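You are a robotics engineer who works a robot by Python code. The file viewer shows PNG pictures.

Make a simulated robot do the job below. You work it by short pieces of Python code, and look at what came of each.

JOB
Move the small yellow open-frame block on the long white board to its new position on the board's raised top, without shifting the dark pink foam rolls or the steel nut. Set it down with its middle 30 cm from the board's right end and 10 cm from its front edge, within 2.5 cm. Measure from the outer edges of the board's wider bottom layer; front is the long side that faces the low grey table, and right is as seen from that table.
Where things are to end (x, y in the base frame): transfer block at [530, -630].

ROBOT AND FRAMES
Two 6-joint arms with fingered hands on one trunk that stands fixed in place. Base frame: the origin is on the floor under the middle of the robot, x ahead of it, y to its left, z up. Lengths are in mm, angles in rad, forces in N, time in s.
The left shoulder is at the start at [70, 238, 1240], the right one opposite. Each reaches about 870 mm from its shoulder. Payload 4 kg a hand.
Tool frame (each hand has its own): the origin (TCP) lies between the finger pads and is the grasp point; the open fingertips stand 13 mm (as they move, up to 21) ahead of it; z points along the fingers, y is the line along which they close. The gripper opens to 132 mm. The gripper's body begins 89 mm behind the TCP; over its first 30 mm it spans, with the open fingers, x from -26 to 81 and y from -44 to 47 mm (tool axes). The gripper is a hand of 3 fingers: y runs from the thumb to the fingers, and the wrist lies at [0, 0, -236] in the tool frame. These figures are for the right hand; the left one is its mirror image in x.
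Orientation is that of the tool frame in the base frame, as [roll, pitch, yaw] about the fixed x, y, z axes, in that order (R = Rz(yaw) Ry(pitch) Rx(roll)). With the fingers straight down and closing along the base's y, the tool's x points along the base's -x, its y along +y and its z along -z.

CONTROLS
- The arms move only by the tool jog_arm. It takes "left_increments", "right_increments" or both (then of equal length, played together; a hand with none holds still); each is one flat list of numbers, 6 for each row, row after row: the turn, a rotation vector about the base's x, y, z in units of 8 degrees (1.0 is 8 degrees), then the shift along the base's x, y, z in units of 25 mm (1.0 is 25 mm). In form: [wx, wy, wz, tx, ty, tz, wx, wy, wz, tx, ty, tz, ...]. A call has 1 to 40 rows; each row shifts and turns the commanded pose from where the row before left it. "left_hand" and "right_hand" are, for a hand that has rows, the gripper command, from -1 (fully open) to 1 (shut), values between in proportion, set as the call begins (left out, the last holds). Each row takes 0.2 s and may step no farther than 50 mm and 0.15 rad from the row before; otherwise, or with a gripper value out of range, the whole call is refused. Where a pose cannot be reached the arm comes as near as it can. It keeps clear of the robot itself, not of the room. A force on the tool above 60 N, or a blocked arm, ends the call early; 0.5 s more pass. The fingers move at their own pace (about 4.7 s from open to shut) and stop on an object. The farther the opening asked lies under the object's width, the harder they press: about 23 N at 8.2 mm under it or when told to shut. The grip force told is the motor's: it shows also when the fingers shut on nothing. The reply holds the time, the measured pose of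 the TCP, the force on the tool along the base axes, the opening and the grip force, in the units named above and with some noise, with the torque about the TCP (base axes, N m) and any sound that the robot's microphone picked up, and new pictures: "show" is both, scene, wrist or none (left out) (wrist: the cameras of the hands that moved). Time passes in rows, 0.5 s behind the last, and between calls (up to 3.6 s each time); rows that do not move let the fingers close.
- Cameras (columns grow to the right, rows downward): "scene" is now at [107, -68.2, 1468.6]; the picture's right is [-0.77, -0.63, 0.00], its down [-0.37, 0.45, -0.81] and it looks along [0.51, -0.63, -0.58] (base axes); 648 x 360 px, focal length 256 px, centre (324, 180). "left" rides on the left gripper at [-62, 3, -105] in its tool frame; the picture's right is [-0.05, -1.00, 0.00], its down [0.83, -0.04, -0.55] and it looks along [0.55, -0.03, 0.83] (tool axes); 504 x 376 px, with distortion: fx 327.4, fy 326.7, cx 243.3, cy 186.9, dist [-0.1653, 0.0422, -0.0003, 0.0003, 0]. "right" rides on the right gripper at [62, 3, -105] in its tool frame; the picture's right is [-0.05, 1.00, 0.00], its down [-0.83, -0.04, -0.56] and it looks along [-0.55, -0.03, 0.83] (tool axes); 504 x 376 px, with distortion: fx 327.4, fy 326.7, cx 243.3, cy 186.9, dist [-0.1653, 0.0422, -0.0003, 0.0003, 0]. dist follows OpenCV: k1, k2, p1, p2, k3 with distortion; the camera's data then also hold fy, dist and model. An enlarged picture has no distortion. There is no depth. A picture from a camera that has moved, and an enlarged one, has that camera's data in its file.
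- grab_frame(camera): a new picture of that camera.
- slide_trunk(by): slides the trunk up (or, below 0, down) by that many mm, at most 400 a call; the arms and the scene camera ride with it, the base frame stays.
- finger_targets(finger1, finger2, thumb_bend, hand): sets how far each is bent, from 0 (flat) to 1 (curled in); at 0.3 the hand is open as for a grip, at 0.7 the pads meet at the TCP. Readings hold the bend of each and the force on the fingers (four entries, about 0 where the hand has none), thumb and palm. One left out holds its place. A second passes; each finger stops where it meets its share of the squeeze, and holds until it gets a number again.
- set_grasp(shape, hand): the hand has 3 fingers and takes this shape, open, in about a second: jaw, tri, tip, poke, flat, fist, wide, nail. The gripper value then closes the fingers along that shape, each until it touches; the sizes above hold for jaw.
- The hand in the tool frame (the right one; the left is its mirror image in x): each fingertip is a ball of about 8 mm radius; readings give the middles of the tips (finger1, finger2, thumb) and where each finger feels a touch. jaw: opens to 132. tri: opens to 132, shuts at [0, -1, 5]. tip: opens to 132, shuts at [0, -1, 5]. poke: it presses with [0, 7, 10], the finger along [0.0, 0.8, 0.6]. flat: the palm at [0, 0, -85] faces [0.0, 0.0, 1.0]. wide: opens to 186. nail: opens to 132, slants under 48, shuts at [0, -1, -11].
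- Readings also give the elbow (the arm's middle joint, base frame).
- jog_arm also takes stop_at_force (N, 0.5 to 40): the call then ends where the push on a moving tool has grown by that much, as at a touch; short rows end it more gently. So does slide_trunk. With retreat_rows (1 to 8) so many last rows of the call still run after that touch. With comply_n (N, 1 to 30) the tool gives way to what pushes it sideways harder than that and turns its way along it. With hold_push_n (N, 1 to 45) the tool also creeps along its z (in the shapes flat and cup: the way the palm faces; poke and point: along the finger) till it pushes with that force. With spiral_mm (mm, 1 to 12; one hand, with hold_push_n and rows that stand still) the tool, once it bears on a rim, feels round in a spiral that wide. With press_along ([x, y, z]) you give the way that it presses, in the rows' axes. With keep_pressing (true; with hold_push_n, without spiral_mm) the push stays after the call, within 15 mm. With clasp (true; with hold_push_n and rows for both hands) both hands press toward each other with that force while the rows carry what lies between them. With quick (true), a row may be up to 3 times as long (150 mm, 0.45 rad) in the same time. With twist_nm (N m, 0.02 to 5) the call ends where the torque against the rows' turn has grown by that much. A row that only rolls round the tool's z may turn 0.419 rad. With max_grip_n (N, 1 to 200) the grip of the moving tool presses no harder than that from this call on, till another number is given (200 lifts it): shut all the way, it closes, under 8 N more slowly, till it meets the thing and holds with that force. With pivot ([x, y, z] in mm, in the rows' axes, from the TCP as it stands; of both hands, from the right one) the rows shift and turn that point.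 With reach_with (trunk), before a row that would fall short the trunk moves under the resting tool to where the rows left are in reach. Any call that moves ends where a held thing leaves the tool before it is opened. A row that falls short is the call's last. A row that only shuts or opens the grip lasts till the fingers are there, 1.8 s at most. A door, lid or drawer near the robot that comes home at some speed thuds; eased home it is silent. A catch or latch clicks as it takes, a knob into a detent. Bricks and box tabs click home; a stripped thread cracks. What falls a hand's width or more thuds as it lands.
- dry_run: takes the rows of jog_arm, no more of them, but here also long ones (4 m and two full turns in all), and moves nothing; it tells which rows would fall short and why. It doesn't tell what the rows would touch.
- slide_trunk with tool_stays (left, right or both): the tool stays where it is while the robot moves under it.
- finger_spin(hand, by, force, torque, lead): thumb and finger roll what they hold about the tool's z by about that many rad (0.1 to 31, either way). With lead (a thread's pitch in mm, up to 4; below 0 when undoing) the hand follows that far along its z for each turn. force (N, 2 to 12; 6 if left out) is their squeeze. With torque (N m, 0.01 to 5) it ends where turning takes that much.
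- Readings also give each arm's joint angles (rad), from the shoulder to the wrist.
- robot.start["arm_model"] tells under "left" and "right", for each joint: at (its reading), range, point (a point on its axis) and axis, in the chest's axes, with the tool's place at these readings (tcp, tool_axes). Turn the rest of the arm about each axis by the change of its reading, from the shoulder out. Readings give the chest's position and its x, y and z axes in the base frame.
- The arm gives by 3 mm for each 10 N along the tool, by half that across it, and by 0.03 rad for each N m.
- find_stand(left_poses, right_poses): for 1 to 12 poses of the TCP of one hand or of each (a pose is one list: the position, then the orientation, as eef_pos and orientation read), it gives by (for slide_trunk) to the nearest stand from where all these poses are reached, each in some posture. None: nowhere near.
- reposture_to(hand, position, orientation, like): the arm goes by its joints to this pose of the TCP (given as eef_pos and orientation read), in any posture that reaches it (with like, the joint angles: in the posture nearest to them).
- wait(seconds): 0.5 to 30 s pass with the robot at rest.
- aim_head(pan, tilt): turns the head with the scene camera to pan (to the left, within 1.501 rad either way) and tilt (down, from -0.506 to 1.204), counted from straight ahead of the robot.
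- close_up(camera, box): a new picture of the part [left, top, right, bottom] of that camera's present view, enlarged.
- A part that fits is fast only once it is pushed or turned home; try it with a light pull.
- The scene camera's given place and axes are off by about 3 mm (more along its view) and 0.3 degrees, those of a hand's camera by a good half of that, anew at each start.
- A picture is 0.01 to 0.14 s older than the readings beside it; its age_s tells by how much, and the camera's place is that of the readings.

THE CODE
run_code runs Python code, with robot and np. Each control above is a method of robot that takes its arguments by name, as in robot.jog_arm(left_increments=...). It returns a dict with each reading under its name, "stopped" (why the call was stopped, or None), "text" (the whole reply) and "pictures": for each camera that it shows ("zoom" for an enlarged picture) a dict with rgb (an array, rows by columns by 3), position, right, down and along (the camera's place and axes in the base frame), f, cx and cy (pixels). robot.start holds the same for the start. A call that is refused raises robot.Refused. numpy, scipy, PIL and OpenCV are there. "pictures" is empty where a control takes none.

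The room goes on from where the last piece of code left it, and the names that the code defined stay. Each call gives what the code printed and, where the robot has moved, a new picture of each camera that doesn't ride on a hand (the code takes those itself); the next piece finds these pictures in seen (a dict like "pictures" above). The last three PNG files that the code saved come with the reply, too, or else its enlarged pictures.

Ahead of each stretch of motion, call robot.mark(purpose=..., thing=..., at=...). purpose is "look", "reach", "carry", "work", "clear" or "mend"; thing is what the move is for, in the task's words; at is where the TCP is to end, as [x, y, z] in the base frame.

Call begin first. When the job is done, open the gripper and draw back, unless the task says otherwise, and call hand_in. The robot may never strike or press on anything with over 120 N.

Request:
begin()

```text
The code runs in /workdir/runs/start0.
time: 0.0
left_eef_pos: [314.8, 325.8, 1133.9]
left_orientation: [-3.14, -0.004, -3.141]
left_wrist_force: [0.1, -0.5, -0.6]
left_wrist_torque: [0.0, 0.02, 0.01]
left_width: 132.2
left_gripper_force: 0.1
left_shape: jaw
left_bend: [0.3, 0.3, 0.3]
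left_finger forces: [0.0, 0.0, 0.0, 0.0, 0.1, 0.0]
left_fingertips: [[-12.1, 74.5, 4.9], [12.0, 73.9, 5.5], [0.7, -74.6, 4.0]]
left_joint angles: [0.25, 2.213, 0.0, 2.389, -0.93, 1.312, -0.922]
left_elbow: [48.0, 496.4, 1434.2]
right_eef_pos: [295.9, -381.5, 1212.5]
right_orientation: [-3.141, -0.001, -3.14]
right_wrist_force: [-1.0, 0.2, -0.2]
right_wrist_torque: [-0.01, 0.0, -0.01]
right_width: 132.1
right_gripper_force: 0.0
right_shape: jaw
right_bend: [0.3, 0.3, 0.3]
right_finger forces: [0.1, 0.0, 0.1, 0.0, 0.1, 0.1]
right_fingertips: [[12.2, 73.2, 4.8], [-12.0, 74.6, 5.0], [0.6, -75.5, 4.1]]
right_joint angles: [0.555, 1.967, 0.0, 2.211, -0.937, 1.798, 2.173]
right_elbow: [32.6, -532.7, 1363.4]
trunk travel left (down, up): [-686.0, 254.0]
chest position: [1.8, 1.0, 1240.3]
chest axes: [[1.0, 0.0, -0.0011], [0.0, 1.0, 0.0002], [0.0011, -0.0002, 1.0]]
head pan, tilt: [-0.885, 0.623]
at 0 s; pictures: scene
```

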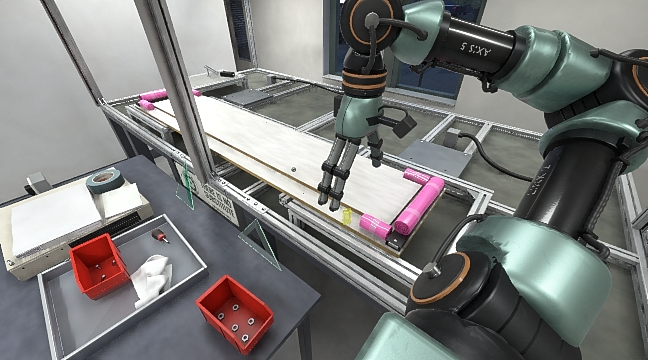

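```python
import numpy as np, cv2
from PIL import Image
print(robot.start.keys())
p=robot.start['pictures']['scene']
print({k:v for k,v in p.items() if k!='rgb'})
z1=robot.close_up(camera='scene',box=[290,150,470,270])
print({k:v for k,v in z1['pictures']['zoom'].items() if k!='rgb'}, z1['pictures']['zoom']['rgb'].shape)
r0=robot.grab_frame(camera='right')
print({k:v for k,v in r0['pictures']['right'].items() if k!='rgb'})
Image.fromarray(z1['pictures']['zoom']['rgb']).save('z1.png')
Image.fromarray(r0['pictures']['right']['rgb']).save('r0.png')
Image.fromarray(p['rgb']).resize((1944,1080),Image.LANCZOS).save('s0.png')
```

```text
dict_keys(['stopped', 'text', 'time', 'left_eef_pos', 'left_orientation', 'left_wrist_force', 'left_wrist_torque', 'left_width', 'left_gripper_force', 'left_shape', 'left_bend', 'left_finger forces', 'left_fingertips', 'left_joint angles', 'left_elbow', 'right_eef_pos', 'right_orientation', 'right_wrist_force', 'right_wrist_torque', 'right_width', 'right_gripper_force', 'right_shape', 'right_bend', 'right_finger forces', 'right_fingertips', 'right_joint angles', 'right_elbow', 'trunk travel left (down, up)', 'chest position', 'chest axes', 'head pan, tilt', 'pictures', 'arm_model'])
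{'position': array([ 107. ,  -68.2, 1468.6]), 'right': array([-7.739e-01, -6.334e-01,  7.000e-04]), 'down': array([-0.3706,  0.4519, -0.8114]), 'along': array([ 0.5136, -0.6282, -0.5845]), 'f': 256.0, 'cx': 324.0, 'cy': 180.0, 'age_s': 0.093}
{'position': array([ 107. ,  -68.2, 1468.6]), 'right': array([-7.739e-01, -6.334e-01,  7.000e-04]), 'down': array([-0.3706,  0.4519, -0.8114]), 'along': array([ 0.5136, -0.6282, -0.5845]), 'f': 768.0, 'cx': 156.0, 'cy': 90.0, 'age_s': 0.093} (360, 648, 3)
{'position': array([ 233. , -377.1, 1318.3]), 'right': array([ 5.040e-02,  9.988e-01, -8.000e-04]), 'down': array([ 0.831 , -0.0415,  0.5546]), 'along': array([ 0.554 , -0.0287, -0.8321]), 'f': 327.4, 'cx': 243.3, 'cy': 186.9, 'fy': 326.7, 'dist': array([-0.1653,  0.0422, -0.0003,  0.0003,  0.    ]), 'model': 'radial', 'age_s': 0.103}
at 0 s; pictures: z1.png, r0.png, s0.png
```

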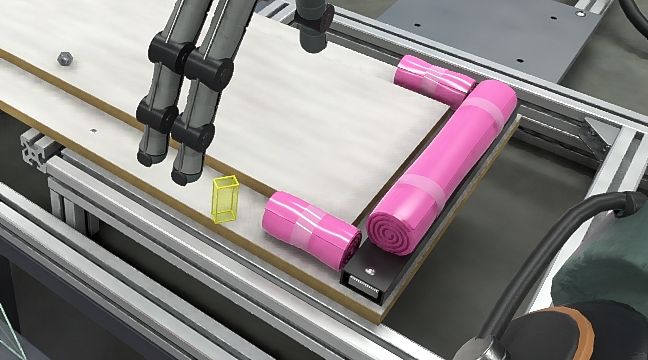

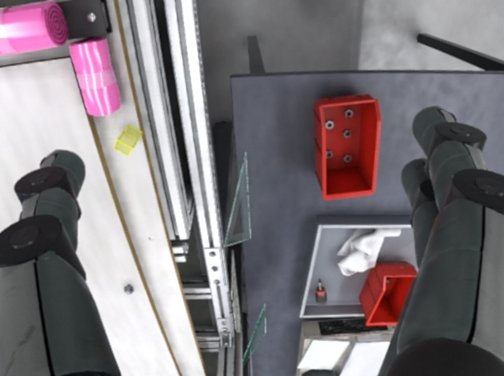

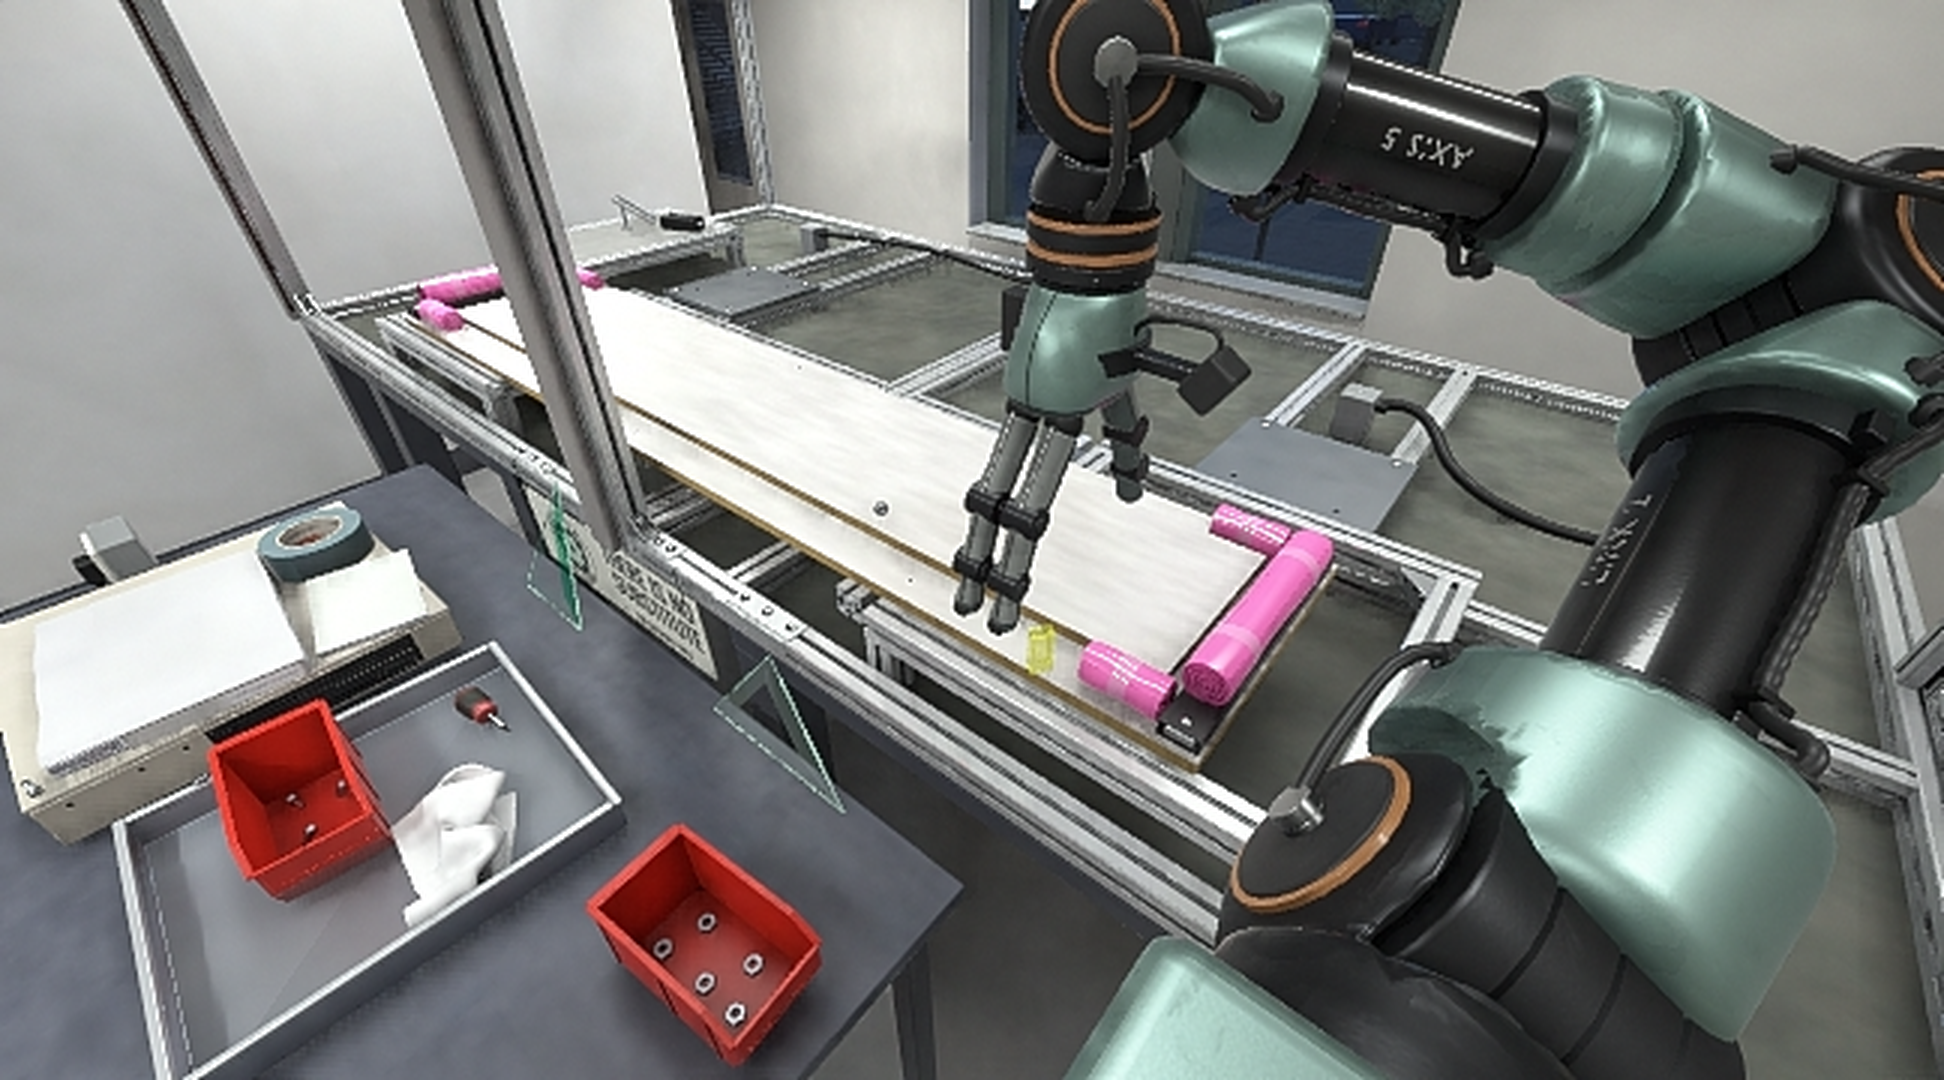

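```python
def cu(cam,box,name,scale=2):
    z=robot.close_up(camera=cam,box=box)['pictures']['zoom']
    im=Image.fromarray(z['rgb']); im=im.resize((im.width*scale,im.height*scale),Image.LANCZOS); im.save(name)
    print(name,{k:v for k,v in z.items() if k!='rgb'},z['rgb'].shape)
    return z
zs=cu('scene',[320,198,380,232],'zs.png')
zr=cu('right',[95,115,165,167],'zr.png')
zr2=cu('right',[0,0,200,150],'zr2.png')
```

```text
zs.png {'position': array([ 107. ,  -68.2, 1468.6]), 'right': array([-7.739e-01, -6.334e-01,  7.000e-04]), 'down': array([-0.3706,  0.4519, -0.8114]), 'along': array([ 0.5136, -0.6282, -0.5845]), 'f': 2710.6, 'cx': 48.7, 'cy': -190.6, 'age_s': 0.093} (360, 648, 3)
zr.png {'position': array([ 233. , -377.1, 1318.3]), 'right': array([ 5.040e-02,  9.988e-01, -8.000e-04]), 'down': array([ 0.831 , -0.0415,  0.5546]), 'along': array([ 0.554 , -0.0287, -0.8321]), 'f': 2175.7, 'cx': 1029.9, 'cy': 505.2, 'age_s': 0.103} (376, 504, 3)
zr2.png {'position': array([ 233. , -377.1, 1318.3]), 'right': array([ 5.040e-02,  9.988e-01, -8.000e-04]), 'down': array([ 0.831 , -0.0415,  0.5546]), 'along': array([ 0.554 , -0.0287, -0.8321]), 'f': 685.9, 'cx': 592.9, 'cy': 454.1, 'age_s': 0.103} (376, 504, 3)
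at 0 s; pictures: zs.png, zr.png, zr2.png
```

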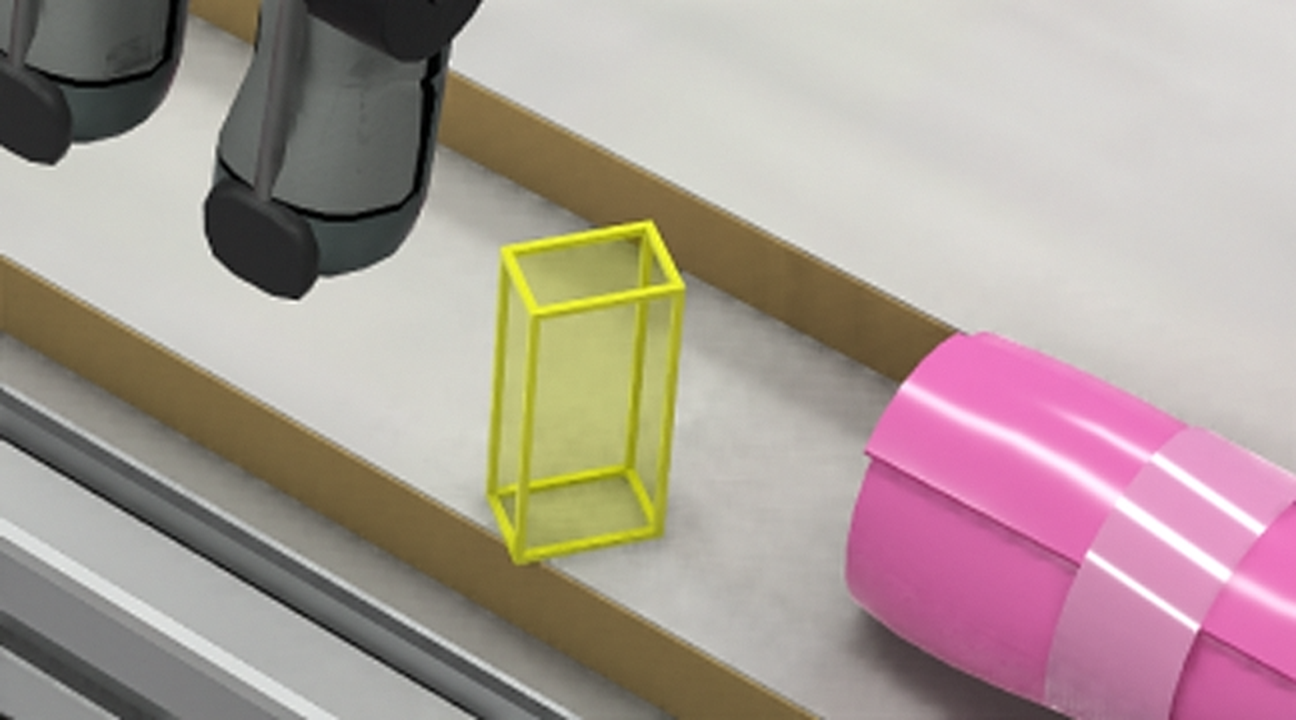

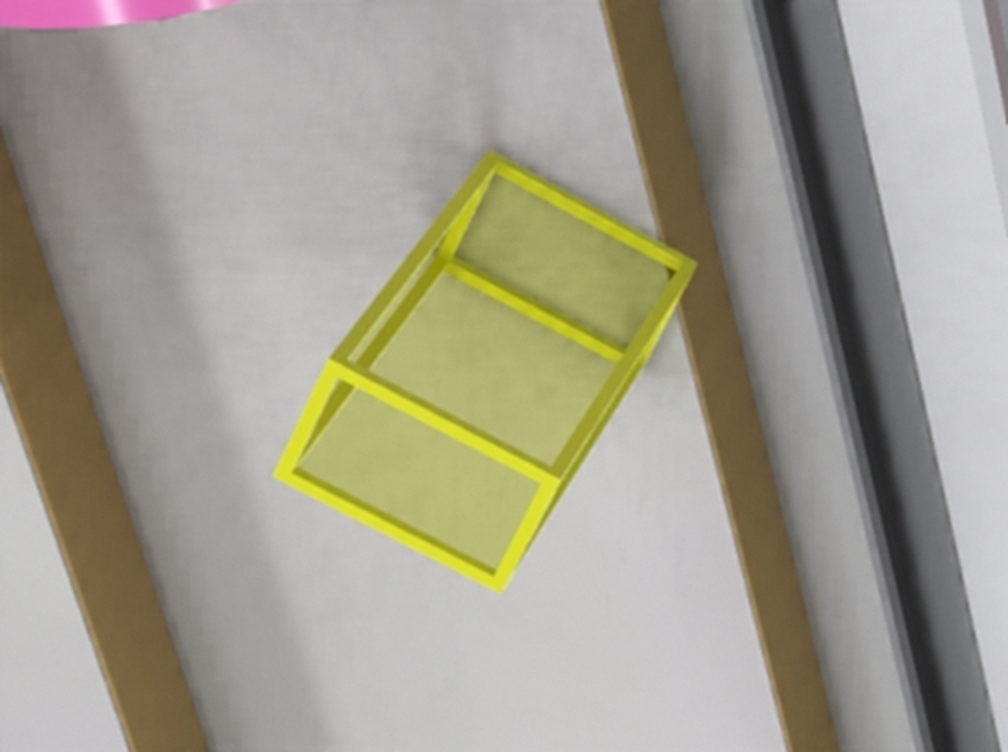

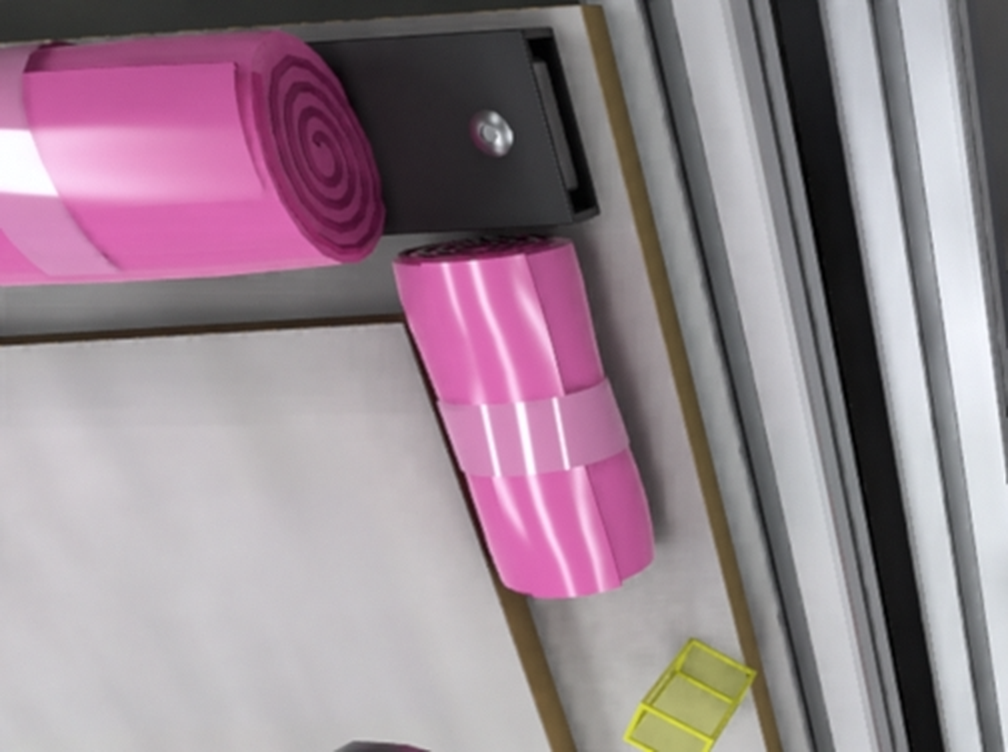

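```python
def ray(z,u,v,s=2):
    u=(u+0.5)/s-0.5; v=(v+0.5)/s-0.5
    d=z['along']+z['right']*(u-z['cx'])/z['f']+z['down']*(v-z['cy'])/z.get('fy',z['f'])
    return np.array(z['position'],float),d/np.linalg.norm(d)
def tri(*rays):
    A=np.zeros((3,3));b=np.zeros(3)
    for o,d in rays:
        M=np.eye(3)-np.outer(d,d);A+=M;b+=M@o
    P=np.linalg.solve(A,b)
    return P,[round(float(np.linalg.norm(np.cross(P-o,d))),1) for o,d in rays]
def onz(r,z):
    o,d=r; return o+d*(z-o[2])/d[2]
def proj(z,P,s=2):
    q=np.array(P)-z['position'];w=q@z['along']
    return ((z['cx']+z['f']*(q@z['right'])/w+.5)*s-.5,(z['cy']+z.get('fy',z['f'])*(q@z['down'])/w+.5)*s-.5)
np.set_printoptions(precision=1,suppress=True)
pts={'A':((502,247),(501,592)),'B':((652,221),(274,476)),'C':((686,287),(330,359)),'D':((533,315),(560,478)),
"C'":((662,537),(492,150)),"D'":((517,564),(697,264))}
for k,(a,b) in pts.items(): print(k,*tri(ray(zs,*a),ray(zr,*b)))
zs2=cu('scene',[350,205,440,265],'zs2.png')
zs3=cu('scene',[260,150,350,200],'zs3.png')
zr3=cu('right',[70,200,220,320],'zr3.png')
```

```text
A [ 413.1 -528.9  967.2] [0.7, 0.7]
B [ 400.5 -546.5  966.8] [0.8, 0.8]
C [ 389.4 -538.3  966.9] [0.8, 0.8]
D [ 402.1 -520.9  966.8] [0.7, 0.7]
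C' [ 389.9 -538.6  918.8] [0.7, 0.7]
D' [ 402.5 -521.2  919.2] [0.8, 0.8]
zs2.png {'position': array([ 107. ,  -68.2, 1468.6]), 'right': array([-0.8, -0.6,  0. ]), 'down': array([-0.4,  0.5, -0.8]), 'along': array([ 0.5, -0.6, -0.6]), 'f': 1536.0, 'cx': -102.0, 'cy': -150.0, 'age_s': 0.093} (360, 648, 3)
zs3.png {'position': array([ 107. ,  -68.2, 1468.6]), 'right': array([-0.8, -0.6,  0. ]), 'down': array([-0.4,  0.5, -0.8]), 'along': array([ 0.5, -0.6, -0.6]), 'f': 1843.2, 'cx': 460.8, 'cy': 216.0, 'age_s': 0.093} (360, 648, 3)
zr3.png {'position': array([ 233. , -377.1, 1318.3]), 'right': array([ 0.1,  1. , -0. ]), 'down': array([ 0.8, -0. ,  0.6]), 'along': array([ 0.6, -0. , -0.8]), 'f': 939.2, 'cx': 554.3, 'cy': -37.8, 'age_s': 0.103} (376, 504, 3)
at 0 s; pictures: zs2.png, zs3.png, zr3.png
```

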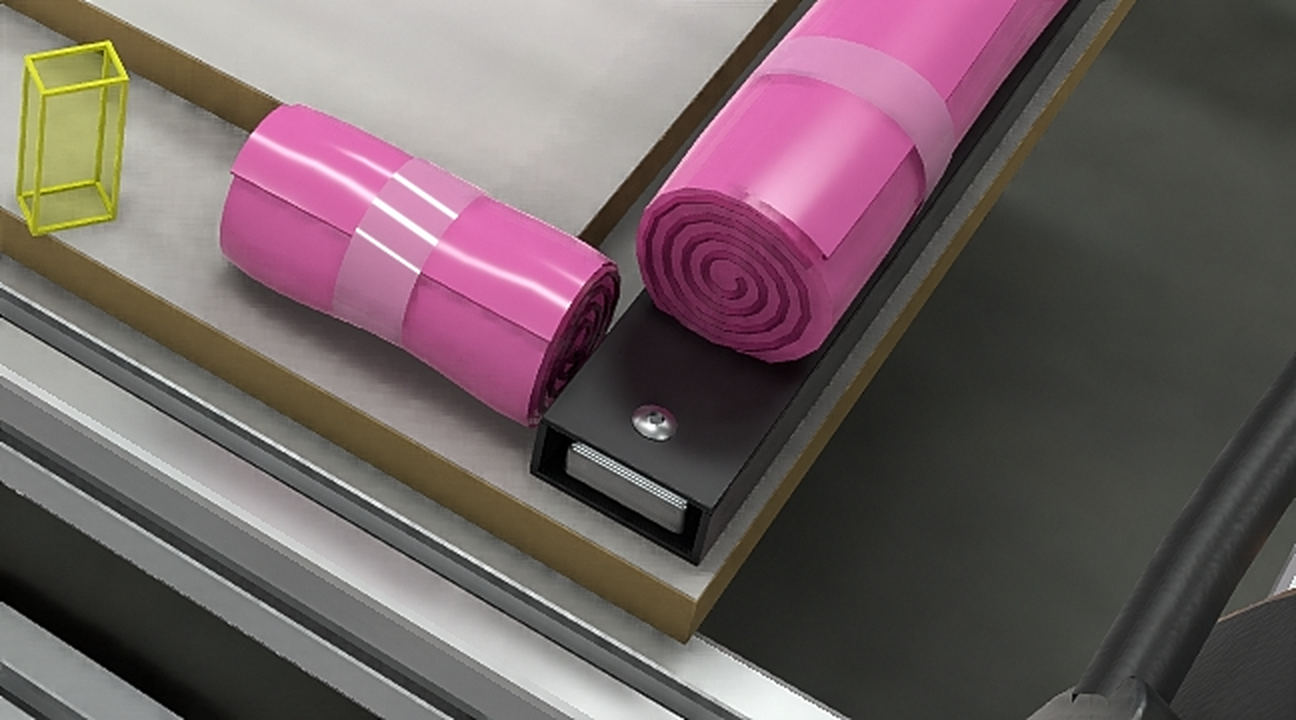

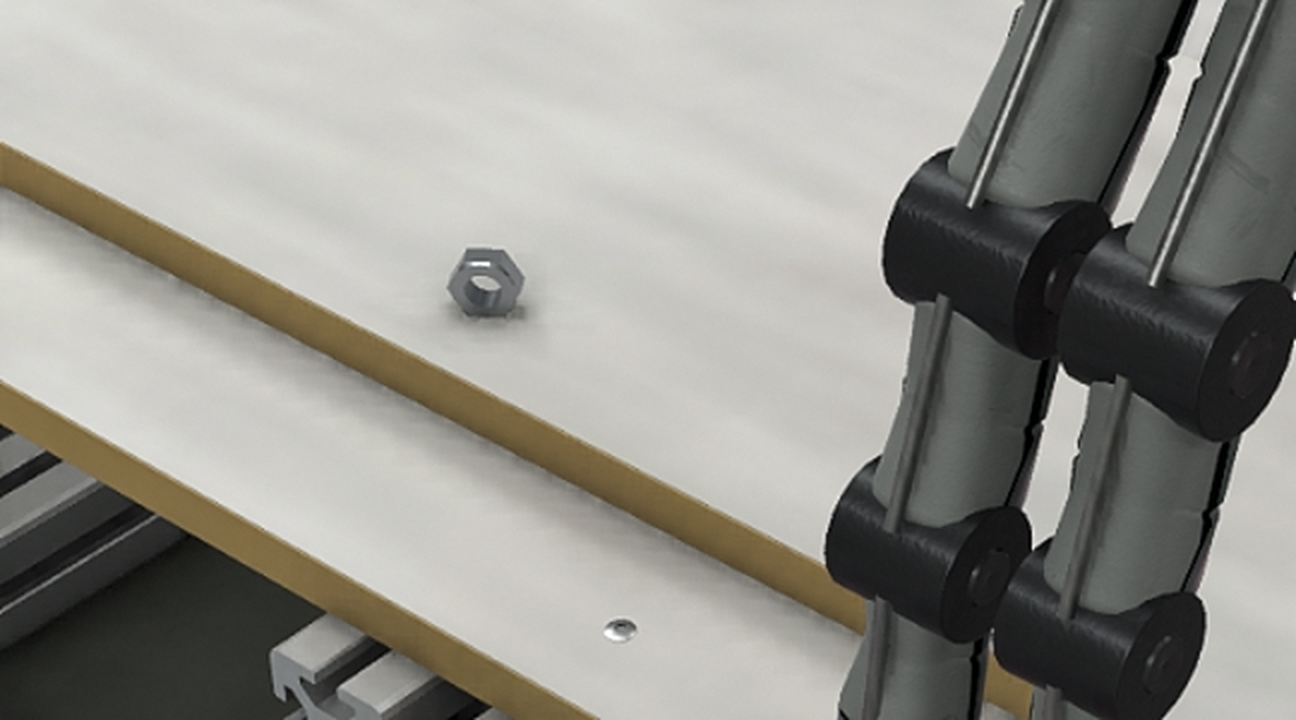

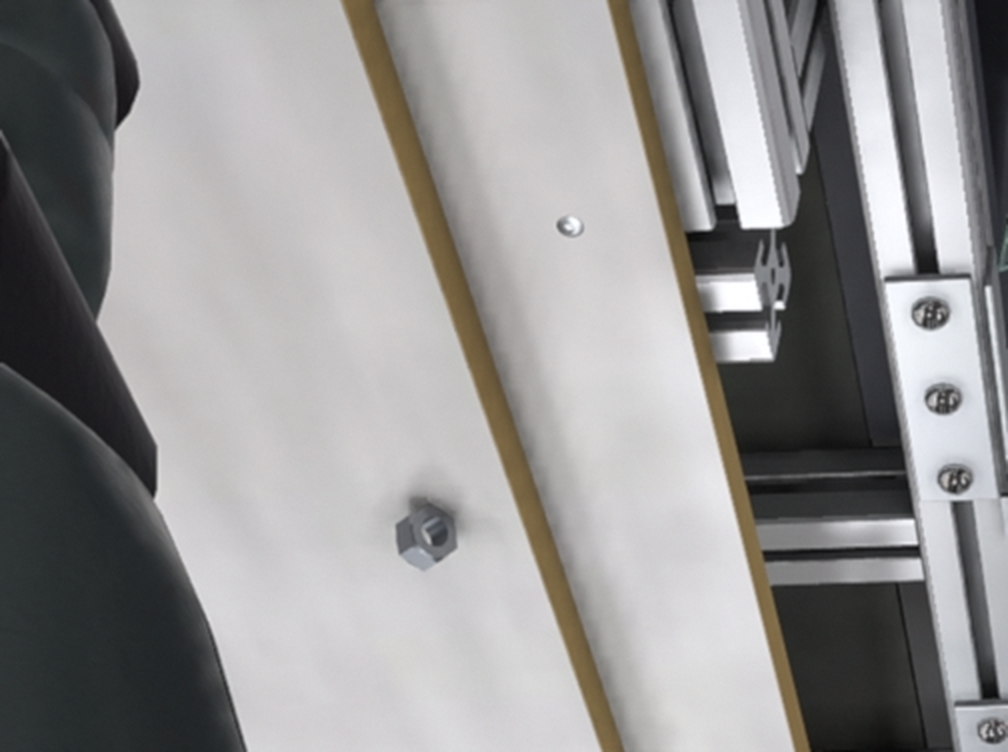

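```python
c,e=tri(ray(zs2,695,601),ray(zr2,582,5));print('corner',c,e)
print('corner low',*tri(ray(zs2,687,643),ray(zr2,601,6)))
print('screw',*tri(ray(zs3,620,631),ray(zr3,570,226)))
print('nut',*tri(ray(zs3,486,283),ray(zr3,426,535)))
print('bolt',*tri(ray(zs2,654,421),ray(zr2,491,133)))
zb=919
print('front edge scene',[onz(ray(*a),zb) for a in [(zs2,695,601),(zs2,50,234),(zs3,598,718),(zs3,0,381)]])
print('front edge hand',[onz(ray(*a),zb) for a in [(zr2,582,5),(zr2,761,750),(zr3,608,0),(zr3,790,750)]])
print('right edge',[onz(ray(*a),zb) for a in [(zs2,695,601),(zs2,1121,0),(zr2,582,5),(zr2,0,43)]])
print('raised foot scene',[onz(ray(*a),zb) for a in [(zs3,0,184),(zs3,862,634),(zs,445,146),(zs,898,383)]])
print('raised foot hand',[onz(ray(*a),zb) for a in [(zr3,373,0),(zr3,624,750),(zr,0,130),(zr,208,750)]])
for zt in (930,932,934,936):
  print(zt,'raised top scene',[onz(ray(*a),zt) for a in [(zs3,0,142),(zs3,825,569),(zs,452,71),(zs,962,333)]])
  print(zt,'raised top hand',[onz(ray(*a),zt) for a in [(zr3,342,0),(zr3,603,750),(zr,0,375),(zr,129,750)]])
```

```text
corner [ 227.4 -525.6  916.1] [0.4, 0.4]
corner low [ 227.3 -526.7  900.5] [0.7, 0.7]
screw [ 592.5 -549.2  921.2] [0.1, 0.1]
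nut [ 693.2 -608.6  946.6] [0.4, 0.4]
bolt [ 252.  -547.7  937. ] [0.5, 0.5]
front edge scene [array([ 226.4, -523.4,  919. ]), array([ 399. , -524.3,  919. ]), array([ 576.4, -524.5,  919. ]), array([ 789.9, -524.6,  919. ])]
front edge hand [array([ 227.8, -524.3,  919. ]), array([ 430.1, -525.7,  919. ]), array([ 516. , -523.5,  919. ]), array([ 850.9, -524.1,  919. ])]
right edge [array([ 226.4, -523.4,  919. ]), array([ 226.1, -778.5,  919. ]), array([ 227.8, -524.3,  919. ]), array([ 228.3, -669.9,  919. ])]
raised foot scene [array([ 866.3, -586.9,  919. ]), array([ 549.2, -586.6,  919. ]), array([ 461.7, -586. ,  919. ]), array([ 380.1, -585.8,  919. ])]
raised foot hand [array([ 512.9, -585.1,  919. ]), array([ 848., -584.,  919.]), array([ 386.1, -585.7,  919. ]), array([ 455.8, -585.5,  919. ])]
930 raised top scene [array([ 868.6, -590.9,  930. ]), array([ 563. , -589.5,  930. ]), array([ 464. , -590.2,  930. ]), array([ 373.1, -590. ,  930. ])]
930 raised top hand [array([ 504.8, -587.3,  930. ]), array([ 830.7, -585.7,  930. ]), array([ 406.9, -587.9,  930. ]), array([ 449.3, -587.9,  930. ])]
932 raised top scene [array([ 865.8, -589. ,  932. ]), array([ 561.3, -587.5,  932. ]), array([ 462.6, -588.2,  932. ]), array([ 372.1, -588.1,  932. ])]
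932 raised top hand [array([ 503.4, -586.2,  932. ]), array([ 827.6, -584.6,  932. ]), array([ 406. , -586.8,  932. ]), array([ 448.2, -586.8,  932. ])]
934 raised top scene [array([ 863., -587.,  934.]), array([ 559.6, -585.6,  934. ]), array([ 461.3, -586.3,  934. ]), array([ 371.1, -586.1,  934. ])]
934 raised top hand [array([ 502. , -585.1,  934. ]), array([ 824.5, -583.6,  934. ]), array([ 405.1, -585.7,  934. ]), array([ 447.1, -585.7,  934. ])]
936 raised top scene [array([ 860.2, -585.1,  936. ]), array([ 557.9, -583.7,  936. ]), array([ 460. , -584.3,  936. ]), array([ 370.1, -584.2,  936. ])]
936 raised top hand [array([ 500.6, -584. ,  936. ]), array([ 821.4, -582.5,  936. ]), array([ 404.2, -584.7,  936. ]), array([ 445.9, -584.6,  936. ])]
at 0 s; pictures: none, as the robot has not moved
```

```python
from scipy.spatial.transform import Rotation as Rot
print('roll seam end',*tri(ray(zs,865,452),ray(zr2,622,586)))
for uv in [(655,555),(640,575),(570,598),(503,585),(575,240)]: print(uv,onz(ray(zr2,*uv),941),onz(ray(zr2,*uv),960))
def Rof(r): return Rot.from_euler('xyz',r['right_orientation'])
def rows_path(P,Rs):
    out=[]
    for i in range(1,len(P)):
        w=(Rs[i]*Rs[i-1].inv()).as_rotvec()/np.radians(8)
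        out+=list(w)+list((P[i]-P[i-1])/25)
    return [float(x) for x in out]
T={k:tri(ray(zs,*a),ray(zr,*b))[0] for k,(a,b) in pts.items()}
cen=np.mean([T[k] for k in 'ABCD'],0)
lg=(T['B']-T['A']+T['C']-T['D'])/2; sh=(T['D']-T['A']+T['C']-T['B'])/2
print(cen,np.linalg.norm(lg),np.linalg.norm(sh),np.degrees(np.arctan2(lg[1],lg[0])),np.degrees(np.arctan2(sh[1],sh[0])))
yaw=np.radians(54.1)
Rdown=Rot.from_matrix(np.diag([-1.,1,-1]))
Rg=Rot.from_rotvec([0,0,yaw])*Rdown
st=robot.start
P0=np.array(st['right_eef_pos']);R0=Rof(st)
P1=np.array([cen[0],cen[1],1015.])
n=18
ts=np.linspace(0,1,n+1); ss=ts*ts*(3-2*ts)
Pc=np.array([P1[0],P1[1],1150.])
P=[(1-s)**2*P0+2*s*(1-s)*Pc+s*s*P1 for s in ss]
dv=(Rg*R0.inv()).as_rotvec()
Rs=[Rot.from_rotvec(dv*s)*R0 for s in ss]
rows1=rows_path(P,Rs)
print(np.abs(np.array(rows1).reshape(-1,6)).max(0))
print(robot.dry_run(right_increments=rows1+[0,0,0,0,0,-56/25]+[0,0,0,0,0,45/25]+[0,0,0,127/25,-94/25,0]+[0,0,0,0,0,-30/25]+[0,0,0,0,0,100/25])['text'])
```

```text
roll seam end [ 361.  -541.1  951.4] [0.8, 0.8]
(655, 555) [ 356.9 -533.8  941. ] [ 350.7 -525.9  960. ]
(640, 575) [ 362.5 -539.6  941. ] [ 356.  -531.4  960. ]
(570, 598) [ 368.2 -561.6  941. ] [ 361.4 -552.3  960. ]
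(503, 585) [ 363.5 -579.5  941. ] [ 356.9 -569.3  960. ]
(575, 240) [ 276.3 -532.4  941. ] [ 274.1 -524.6  960. ]
[ 401.3 -533.6  966.9] 21.609900199351046 13.654091652057218 -125.8301524272286 143.847803375784
[0.  0.  0.6 0.5 0.7 0.7]
right hand would fall short: row 6, 7, 8, 9, 10, 11, 12, 13, 14, 15, 16, 17, 18, 19, 20 (row 6: joint 5 at its end (1 is at the shoulder); short by 23.0 mm and 0.07 rad; another posture of the arm reaches the last pose; with reach_with the robot looks for a place from which the rows are in reach)
right fingertips at the last pose, as now bent (base frame): [[460.0, -594.0, 1070.0], [474.0, -575.0, 1070.0], [587.0, -672.0, 1071.0]]
at 0 s; pictures: scene
```

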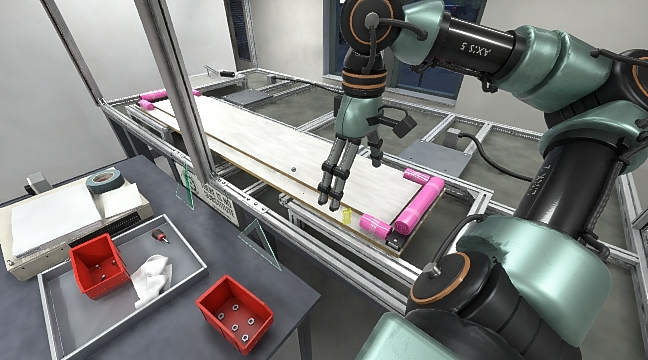

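```python
am=robot.start['arm_model']['right']
import pprint; pprint.pprint(am)
def approach(yawdeg,P1,n=18,tilt=None):
    ts=np.linspace(0,1,n+1); ss=ts*ts*(3-2*ts)
    Pc=np.array([P1[0],P1[1],1150.])
    P=[(1-s)**2*P0+2*s*(1-s)*Pc+s*s*P1 for s in ss]
    Rg=Rot.from_rotvec([0,0,np.radians(yawdeg)])*Rdown
    dv=(Rg*R0.inv()).as_rotvec()
    return rows_path(P,[Rot.from_rotvec(dv*s)*R0 for s in ss])
tail=[0,0,0,0,0,-56/25]+[0,0,0,0,0,45/25]+[0,0,0,127/25,-94/25,0]+[0,0,0,0,0,-30/25]+[0,0,0,0,0,100/25]
for y in (54.1,-35.9,-125.9,0):
    print(y,robot.dry_run(right_increments=approach(y,P1,26)+tail)['text'])
```

```text
{'at': [0.55432, 1.96734, 0.0, 2.21168, -0.93672, 1.79769, 2.17241],
 'axis': [[0.0, -1.0, 0.0002],
          [-0.8497, -0.0001, -0.5272],
          [0.0, 0.0, 0.0],
          [-0.4863, 0.3863, 0.7837],
          [0.8028, 0.5516, 0.2263],
          [-0.5659, 0.8244, -0.0016],
          [0.002, -0.0005, -1.0]],
 'point': [[68.7, -167.6, 0.5],
           [68.7, -237.4, 0.5],
           [49.1, -326.1, 32.1],
           [28.9, -533.1, 121.6],
           [120.2, -499.5, 161.7],
           [292.4, -381.2, 210.3],
           [292.5, -381.2, 155.3]],
 'range': [[-1.15192, 2.96706],
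           [-0.40143, 2.56563],
           [0.0, 0.0],
           [0.03491, 2.51327],
           [-2.86234, 2.86234],
           [-2.00713, 2.00713],
           [-3.00197, 3.00197]],
 'slides': [False, False, False, False, False, False, False],
 'tcp': [292.9, -381.3, -26.1],
 'tool_axes': [[-1.0, 0.0, -0.002],
               [0.0, 1.0, -0.0005],
               [0.002, -0.0005, -1.0]]}
54.1 right hand would fall short: row 8, 9, 10, 11, 12, 13, 14, 15, 16, 17, 18, 19, 20, 21, 22, 23, 24, 25, 26, 27, 28 (row 8: joint 5 at its end (1 is at the shoulder); short by 16.0 mm and 0.052 rad; another posture of the arm reaches the last pose; with reach_with the robot looks for a place from which the rows are in reach)
right fingertips at the last pose, as now bent (base frame): [[460.0, -594.0, 1070.0], [474.0, -575.0, 1070.0], [587.0, -672.0, 1071.0]]
-35.9 right hand would fall short: row 8, 9, 10, 11, 12, 13, 14, 15, 16, 17, 18, 19, 20, 21, 22, 23, 24, 25, 26, 27, 28 (row 8: joint 5 at its end (1 is at the shoulder); short by 16.0 mm and 0.035 rad; another posture of the arm reaches the last pose; with reach_with the robot looks for a place from which the rows are in reach)
right fingertips at the last pose, as now bent (base frame): [[560.0, -561.0, 1070.0], [580.0, -575.0, 1070.0], [483.0, -688.0, 1071.0]]
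-125.9 right hand would fall short: row 8, 9, 10, 11, 12, 13, 14, 15, 16, 17, 18, 19, 20, 21, 22, 23, 24, 25, 26, 27, 28, 29, 30, 31 (row 8: joint 5 at its end (1 is at the shoulder); short by 16.0 mm and 0.105 rad; another posture of the arm reaches the last pose; with reach_with the robot looks for a place from which the rows are in reach)
right fingertips at the last pose, as now bent (base frame): [[594.0, -662.0, 1070.0], [579.0, -681.0, 1070.0], [466.0, -584.0, 1071.0]]
0 right hand would fall short: row 8, 9, 10, 11, 12, 13, 14, 15, 16, 17, 18, 19, 20, 21, 22, 23, 24, 25, 26, 27, 28 (row 8: joint 5 at its end (1 is at the shoulder); short by 16.0 mm and 0.0 rad; another posture of the arm reaches the last pose; with reach_with the robot looks for a place from which the rows are in reach)
right fingertips at the last pose, as now bent (base frame): [[515.0, -554.0, 1070.0], [539.0, -554.0, 1070.0], [527.0, -703.0, 1071.0]]
at 0 s; pictures: scene
```

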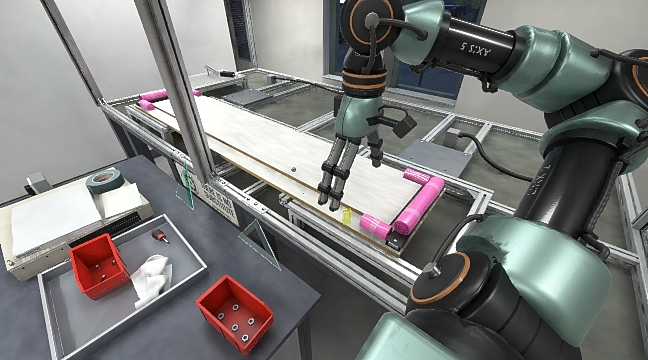

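```python
from scipy.optimize import least_squares
np.set_printoptions(precision=2,suppress=True,linewidth=160)
at=np.array(am['at']);AX=np.array(am['axis']);PT=np.array(am['point']);RG=np.array(am['range'])
chest=np.array(st['chest position']);CA=np.array(st['chest axes']).T
def fk(q,dz=0):
    R=np.eye(3);t=np.zeros(3);js=[]
    for i in range(7):
        js.append(CA@(R@PT[i]+t)+chest+[0,0,dz])
        if i==2: continue
        Ri=Rot.from_rotvec(AX[i]/np.linalg.norm(AX[i])*(q[i]-at[i])).as_matrix()
        t=t+R@(PT[i]-Ri@PT[i]);R=R@Ri
    return CA@(R@np.array(am['tcp'])+t)+chest+[0,0,dz],CA@R@np.array(am['tool_axes']).T,js
def ik(P,R,q0,dz=0):
    def f(q):
        p,r,_=fk(q,dz);return np.r_[p-P,300*Rot.from_matrix(r@R.as_matrix().T).as_rotvec(),q[2]]
    s=least_squares(f,q0);return s.x,np.linalg.norm(s.fun)
for dz in (0,50,100,150,200):
    q=at.copy();print('dz',dz)
    for P_ in ([401,-534,1060],[401,-534,1015],[401,-534,959],[465,-580,1000],[528,-627,1000],[528,-627,974],[528,-627,1070]):
        q,e=ik(np.array(P_,float),Rg,q,dz);print(P_,q,round(e,2),fk(q,dz)[2][3])
```

```text
dz 0
[401, -534, 1060] [ 0.17  1.57  0.    1.74 -1.54  1.75  0.8 ] 8.54 [ 100.1  -557.01 1245.53]
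[401, -534, 1015] [ 0.03  1.57 -0.    1.74 -1.56  1.63  0.8 ] 12.01 [ 100.48 -557.01 1241.55]
[401, -534, 959] [-0.13  1.57 -0.    1.74 -1.59  1.46  0.8 ] 9.75 [ 100.21 -557.01 1236.58]
[465, -580, 1000] [-0.56  2.11 -0.    1.41 -0.96  1.1   0.47] 0.0 [ 183.34 -511.47 1364.32]
[528, -627, 1000] [-0.99  2.34 -0.    0.87 -0.44  1.16  0.1 ] 0.0 [ 274.65 -465.82 1337.5 ]
[528, -627, 974] [-1.06  2.35  0.    0.87 -0.4   1.11  0.09] 0.0 [ 280.86 -465.17 1324.93]
[528, -627, 1070] [-0.87  2.36 -0.    0.84 -0.49  1.3   0.12] 0.0 [ 263.32 -462.74 1364.27]
dz 50
[401, -534, 1060] [ 0.02  1.57 -0.    1.74 -1.57  1.61  0.8 ] 12.11 [ 100.49 -557.01 1291.11]
[401, -534, 1015] [-0.12  1.57  0.    1.74 -1.59  1.48  0.8 ] 10.34 [ 100.27 -557.01 1287.11]
[401, -534, 959] [-0.28  1.57  0.    1.74 -1.62  1.3   0.8 ] 1.62 [  99.3  -557.01 1282.32]
[465, -580, 1000] [-0.71  2.13  0.    1.39 -0.9   0.97  0.45] 0.0 [ 203.59 -508.29 1400.44]
[528, -627, 1000] [-1.12  2.35 -0.    0.85 -0.36  1.07  0.07] 0.0 [ 287.18 -463.71 1361.82]
[528, -627, 974] [-1.2   2.36  0.    0.82 -0.3   1.04  0.04] 0.0 [ 294.34 -461.23 1345.71]
[528, -627, 1070] [-0.95  2.34 -0.    0.87 -0.46  1.2   0.11] 0.0 [ 270.51 -465.66 1396.14]
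dz 100
[401, -534, 1060] [-0.13  1.57 -0.    1.74 -1.59  1.46  0.8 ] 9.86 [ 100.22 -557.01 1336.67]
[401, -534, 1015] [-0.26  1.57  0.    1.74 -1.62  1.32  0.8 ] 2.9 [  99.44 -557.01 1332.81]
[401, -534, 959] [-0.7   1.9  -0.    1.69 -1.34  0.84  0.77] 0.0 [ 159.21 -540.19 1400.06]
[465, -580, 1000] [-0.88  2.18  0.    1.35 -0.79  0.83  0.38] 0.0 [ 230.33 -500.02 1433.67]
[528, -627, 1000] [-1.28  2.38 -0.    0.79 -0.24  1.01  0.01] 0.0 [ 300.85 -458.14 1378.79]
[528, -627, 974] [-1.37  2.4   0.    0.73 -0.16  0.99 -0.02] 0.0 [ 307.25 -453.98 1357.76]
[528, -627, 1070] [-1.07  2.35 -0.    0.87 -0.39  1.11  0.08] 0.0 [ 281.88 -464.98 1422.85]
dz 150
[401, -534, 1060] [-0.28  1.57 -0.    1.74 -1.62  1.3   0.8 ] 1.84 [  99.32 -557.01 1382.4 ]
[401, -534, 1015] [-0.66  1.87 -0.    1.69 -1.37  0.88  0.78] 0.0 [ 151.96 -542.78 1447.08]
[401, -534, 959] [-0.98  2.08  0.    1.6  -1.1   0.58  0.68] 0.0 [ 216.81 -516.48 1452.6 ]
[465, -580, 1000] [-1.07  2.24  0.    1.28 -0.61  0.71  0.28] 0.0 [ 259.98 -487.48 1459.54]
[528, -627, 1000] [-1.47  2.41 -0.    0.66 -0.08  0.99 -0.05] 0.0 [ 311.91 -449.41 1385.23]
[528, -627, 974] [-1.59  2.44  0.    0.56  0.02  1.   -0.08] 0.0 [ 314.44 -443.68 1355.89]
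[528, -627, 1070] [-1.21  2.37  0.    0.82 -0.29  1.03  0.04] 0.0 [ 295.45 -460.77 1443.04]
dz 200
[401, -534, 1060] [-0.69  1.89  0.    1.69 -1.35  0.85  0.77] 0.0 [ 158.   -540.63 1499.62]
[401, -534, 1015] [-0.95  2.06 -0.    1.61 -1.14  0.6   0.69] 0.0 [ 210.29 -519.48 1503.99]
[401, -534, 959] [-1.23  2.23  0.    1.49 -0.76  0.4   0.46] 0.0 [ 264.63 -490.56 1478.06]
[465, -580, 1000] [-1.27  2.32 -0.    1.18 -0.37  0.63  0.13] 0.0 [ 287.44 -471.79 1475.45]
[528, -627, 1000] [-1.74  2.46 -0.    0.4   0.12  1.04 -0.11] 0.0 [ 311.67 -437.43 1369.25]
[528, -627, 974] [-1.92  2.49  0.    0.19  0.24  1.1  -0.1 ] 4.28 [ 299.09 -431.58 1325.23]
[528, -627, 1070] [-2.08  2.44 -0.   -0.34  0.32  1.52 -0.02] 0.0 [ 270.62 -442.57 1295.33]
at 0 s; pictures: none, as the robot has not moved
```

```python
def Rt(tilt,yawdeg=54.1):
    return Rot.from_rotvec([0,0,np.radians(yawdeg)])*Rdown*Rot.from_rotvec([0,np.radians(tilt),0])
for tilt in (12,16,20,25,30):
    q=at.copy();print('tilt',tilt,Rt(tilt).as_matrix()[:,2])
    for P_ in ([401,-534,1060],[401,-534,1015],[401,-534,959],[465,-580,1000],[528,-627,1000],[528,-627,974],[528,-627,1070]):
        q,e=ik(np.array(P_,float),Rt(tilt),np.array([-.4,2.1,0,1.5,-1,1.3,.6]));print(P_,q,round(e,2),fk(q)[2][3])
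```

```text
tilt 12 [-0.12 -0.17 -0.98]
[401, -534, 1060] [-0.18  1.99  0.    1.79 -1.34  1.46  0.86] 0.0 [ 123.21 -529.63 1362.85]
[401, -534, 1015] [-0.28  1.95  0.    1.8  -1.4   1.37  0.89] 0.0 [ 132.29 -533.73 1347.75]
[401, -534, 959] [-0.46  1.99  0.    1.79 -1.41  1.2   0.92] 0.0 [ 154.82 -529.64 1343.56]
[465, -580, 1000] [-0.67  2.27  0.    1.42 -1.    1.11  0.59] 0.0 [ 222.32 -481.7  1383.73]
[528, -627, 1000] [-1.03  2.44  0.    0.89 -0.6   1.18  0.25] 0.0 [ 295.9  -443.91 1339.77]
[528, -627, 974] [-1.09  2.44  0.    0.88 -0.57  1.13  0.25] 0.0 [ 301.98 -443.15 1326.46]
[528, -627, 1070] [-0.91  2.45 -0.    0.86 -0.64  1.31  0.24] 0.0 [ 283.47 -441.58 1368.07]
tilt 16 [-0.16 -0.22 -0.96]
[401, -534, 1060] [-0.26  2.09  0.    1.79 -1.3   1.42  0.88] 0.0 [ 140.15 -515.   1386.35]
[401, -534, 1015] [-0.36  2.07 -0.    1.8  -1.35  1.32  0.92] 0.0 [ 152.84 -518.33 1372.67]
[401, -534, 959] [-0.54  2.1  -0.    1.78 -1.37  1.16  0.96] 0.0 [ 178.55 -513.79 1363.42]
[465, -580, 1000] [-0.71  2.32  0.    1.42 -1.01  1.12  0.63] 0.0 [ 235.58 -470.84 1387.21]
[528, -627, 1000] [-1.06  2.47 -0.    0.89 -0.64  1.19  0.3 ] 0.0 [ 303.59 -436.   1338.22]
[528, -627, 974] [-1.11  2.47 -0.    0.88 -0.62  1.15  0.3 ] 0.0 [ 309.59 -435.14 1324.49]
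[528, -627, 1070] [-0.93  2.48  0.    0.87 -0.68  1.32  0.27] 0.0 [ 290.82 -434.11 1367.38]
tilt 20 [-0.2  -0.28 -0.94]
[401, -534, 1060] [-0.33  2.18  0.    1.79 -1.28  1.39  0.9 ] 0.0 [ 157.55 -500.02 1403.81]
[401, -534, 1015] [-0.44  2.16  0.    1.79 -1.32  1.29  0.94] 0.0 [ 173.07 -502.5  1390.2 ]
[401, -534, 959] [-0.6   2.19 -0.    1.78 -1.34  1.14  0.99] 0.0 [ 200.92 -497.42 1376.86]
[465, -580, 1000] [-0.75  2.37  0.    1.41 -1.02  1.13  0.67] 0.0 [ 248.76 -459.72 1389.12]
[528, -627, 1000] [-1.08  2.5  -0.    0.88 -0.69  1.21  0.34] 0.0 [ 311.38 -427.92 1335.43]
[528, -627, 974] [-1.14  2.51  0.    0.87 -0.66  1.16  0.34] 0.0 [ 317.27 -426.93 1321.21]
[528, -627, 1070] [-0.95  2.51  0.    0.86 -0.72  1.34  0.31] 0.0 [ 298.34 -426.53 1365.66]
tilt 25 [-0.25 -0.34 -0.91]
[401, -534, 1060] [-0.4   2.27 -0.    1.78 -1.25  1.37  0.92] 0.0 [ 179.35 -481.1  1419.45]
[401, -534, 1015] [-0.51  2.27  0.    1.79 -1.29  1.27  0.97] 0.0 [ 197.58 -482.43 1405.01]
[401, -534, 959] [-0.68  2.29  0.    1.76 -1.31  1.13  1.02] 0.0 [ 227.05 -476.64 1387.19]
[465, -580, 1000] [-0.8   2.43  0.    1.4  -1.04  1.16  0.71] 0.0 [ 264.94 -445.65 1389.31]
[528, -627, 1000] [-1.11  2.54 -0.    0.87 -0.74  1.23  0.38] 0.0 [ 321.11 -417.7  1330.16]
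[528, -627, 974] [-1.18  2.54  0.    0.85 -0.71  1.19  0.39] 0.0 [ 326.78 -416.54 1315.2 ]
[528, -627, 1070] [-0.99  2.54 -0.    0.86 -0.77  1.36  0.34] 0.0 [ 307.86 -417.02 1362.01]
tilt 30 [-0.29 -0.41 -0.87]
[401, -534, 1060] [-0.47  2.36 -0.    1.77 -1.24  1.37  0.95] 0.0 [ 200.79 -462.28 1429.6 ]
[401, -534, 1015] [-0.58  2.36  0.    1.77 -1.27  1.27  1.  ] 0.0 [ 220.97 -462.45 1413.74]
[401, -534, 959] [-0.75  2.39 -0.    1.75 -1.28  1.13  1.06] 0.0 [ 251.13 -455.95 1391.86]
[465, -580, 1000] [-0.84  2.49 -0.    1.39 -1.05  1.19  0.75] 0.0 [ 280.59 -431.63 1387.08]
[528, -627, 1000] [-1.15  2.58  0.    0.84 -0.78  1.27  0.43] 0.0 [ 330.61 -407.51 1322.83]
[528, -627, 974] [-1.22  2.58 -0.    0.82 -0.76  1.23  0.43] 0.0 [ 335.97 -406.15 1306.96]
[528, -627, 1070] [-1.02  2.58  0.    0.84 -0.82  1.38  0.38] 0.0 [ 317.34 -407.58 1356.66]
at 0 s; pictures: none, as the robot has not moved
```

```python
Rg=Rt(14); zt=Rg.as_matrix()[:,2]
G=np.array([cen[0],cen[1],952.])-7*zt
P1=G-52*zt
q1,e=ik(P1,Rg,np.array([-.4,2.1,0,1.5,-1,1.3,.6]))
n=16
ts=np.linspace(0,1,n+1); ss=ts*ts*(3-2*ts)
f0=fk(at)
P=[];Rs=[]
for s in ss:
    p_,r_,_=fk(at+(q1-at)*s)
    P.append(p_+(1-s)*(P0-f0[0]));Rs.append(Rot.from_matrix(r_))
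Rs[0]=R0
print(np.array(P)); print(np.array([r.as_matrix()[:,2] for r in Rs]))
rows1=rows_path(P,Rs)
a=np.array(rows1).reshape(-1,6);print(np.linalg.norm(a[:,:3],axis=1).max()*8,np.linalg.norm(a[:,3:],axis=1).max()*25)
tail=[0,0,0,*(52*zt/25)]+[0,0,0,0,0,45/25]+[0,0,0,127.5/25,-94/25,0]+[0,0,0,0,0,-33/25]+[0,0,0,0,0,100/25]
print(robot.dry_run(right_increments=rows1+[float(x) for x in tail])['text'])
# straight alternative
dv=(Rg*R0.inv()).as_rotvec()
rows1b=rows_path([P0+(P1-P0)*s for s in ss],[Rot.from_rotvec(dv*s)*R0 for s in ss])
print(robot.dry_run(right_increments=rows1b+[float(x) for x in tail])['text'])
```

```text
[[ 295.9  -381.5  1212.5 ]
 [ 298.02 -382.31 1211.11]
 [ 303.95 -384.7  1207.05]
 [ 313.01 -388.76 1200.29]
 [ 324.42 -394.63 1190.75]
 [ 337.3  -402.44 1178.39]
 [ 350.75 -412.22 1163.3 ]
 [ 363.87 -423.84 1145.8 ]
 [ 375.88 -437.   1126.42]
 [ 386.17 -451.22 1105.93]
 [ 394.43 -465.88 1085.25]
 [ 400.58 -480.25 1065.35]
 [ 404.79 -493.59 1047.19]
 [ 407.4  -505.12 1031.7 ]
 [ 408.82 -514.15 1019.71]
 [ 409.47 -520.   1011.98]
 [ 409.65 -522.08 1009.25]]
[[-0.   -0.   -1.  ]
 [-0.    0.   -1.  ]
 [-0.01  0.   -1.  ]
 [-0.01  0.01 -1.  ]
 [-0.02  0.01 -1.  ]
 [-0.03  0.   -1.  ]
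 [-0.04 -0.   -1.  ]
 [-0.05 -0.02 -1.  ]
 [-0.07 -0.03 -1.  ]
 [-0.08 -0.06 -1.  ]
 [-0.09 -0.08 -0.99]
 [-0.11 -0.11 -0.99]
 [-0.12 -0.14 -0.98]
 [-0.13 -0.16 -0.98]
 [-0.14 -0.18 -0.97]
 [-0.14 -0.19 -0.97]
 [-0.14 -0.2  -0.97]]
5.3498470508084175 26.98036967546547
every row is in reach
right fingertips at the last pose, as now bent (base frame): [[461.0, -593.0, 1069.0], [474.0, -575.0, 1064.0], [588.0, -671.0, 1068.0]]
every row is in reach
right fingertips at the last pose, as now bent (base frame): [[461.0, -593.0, 1069.0], [474.0, -574.0, 1063.0], [588.0, -671.0, 1067.0]]
at 0 s; pictures: scene
```

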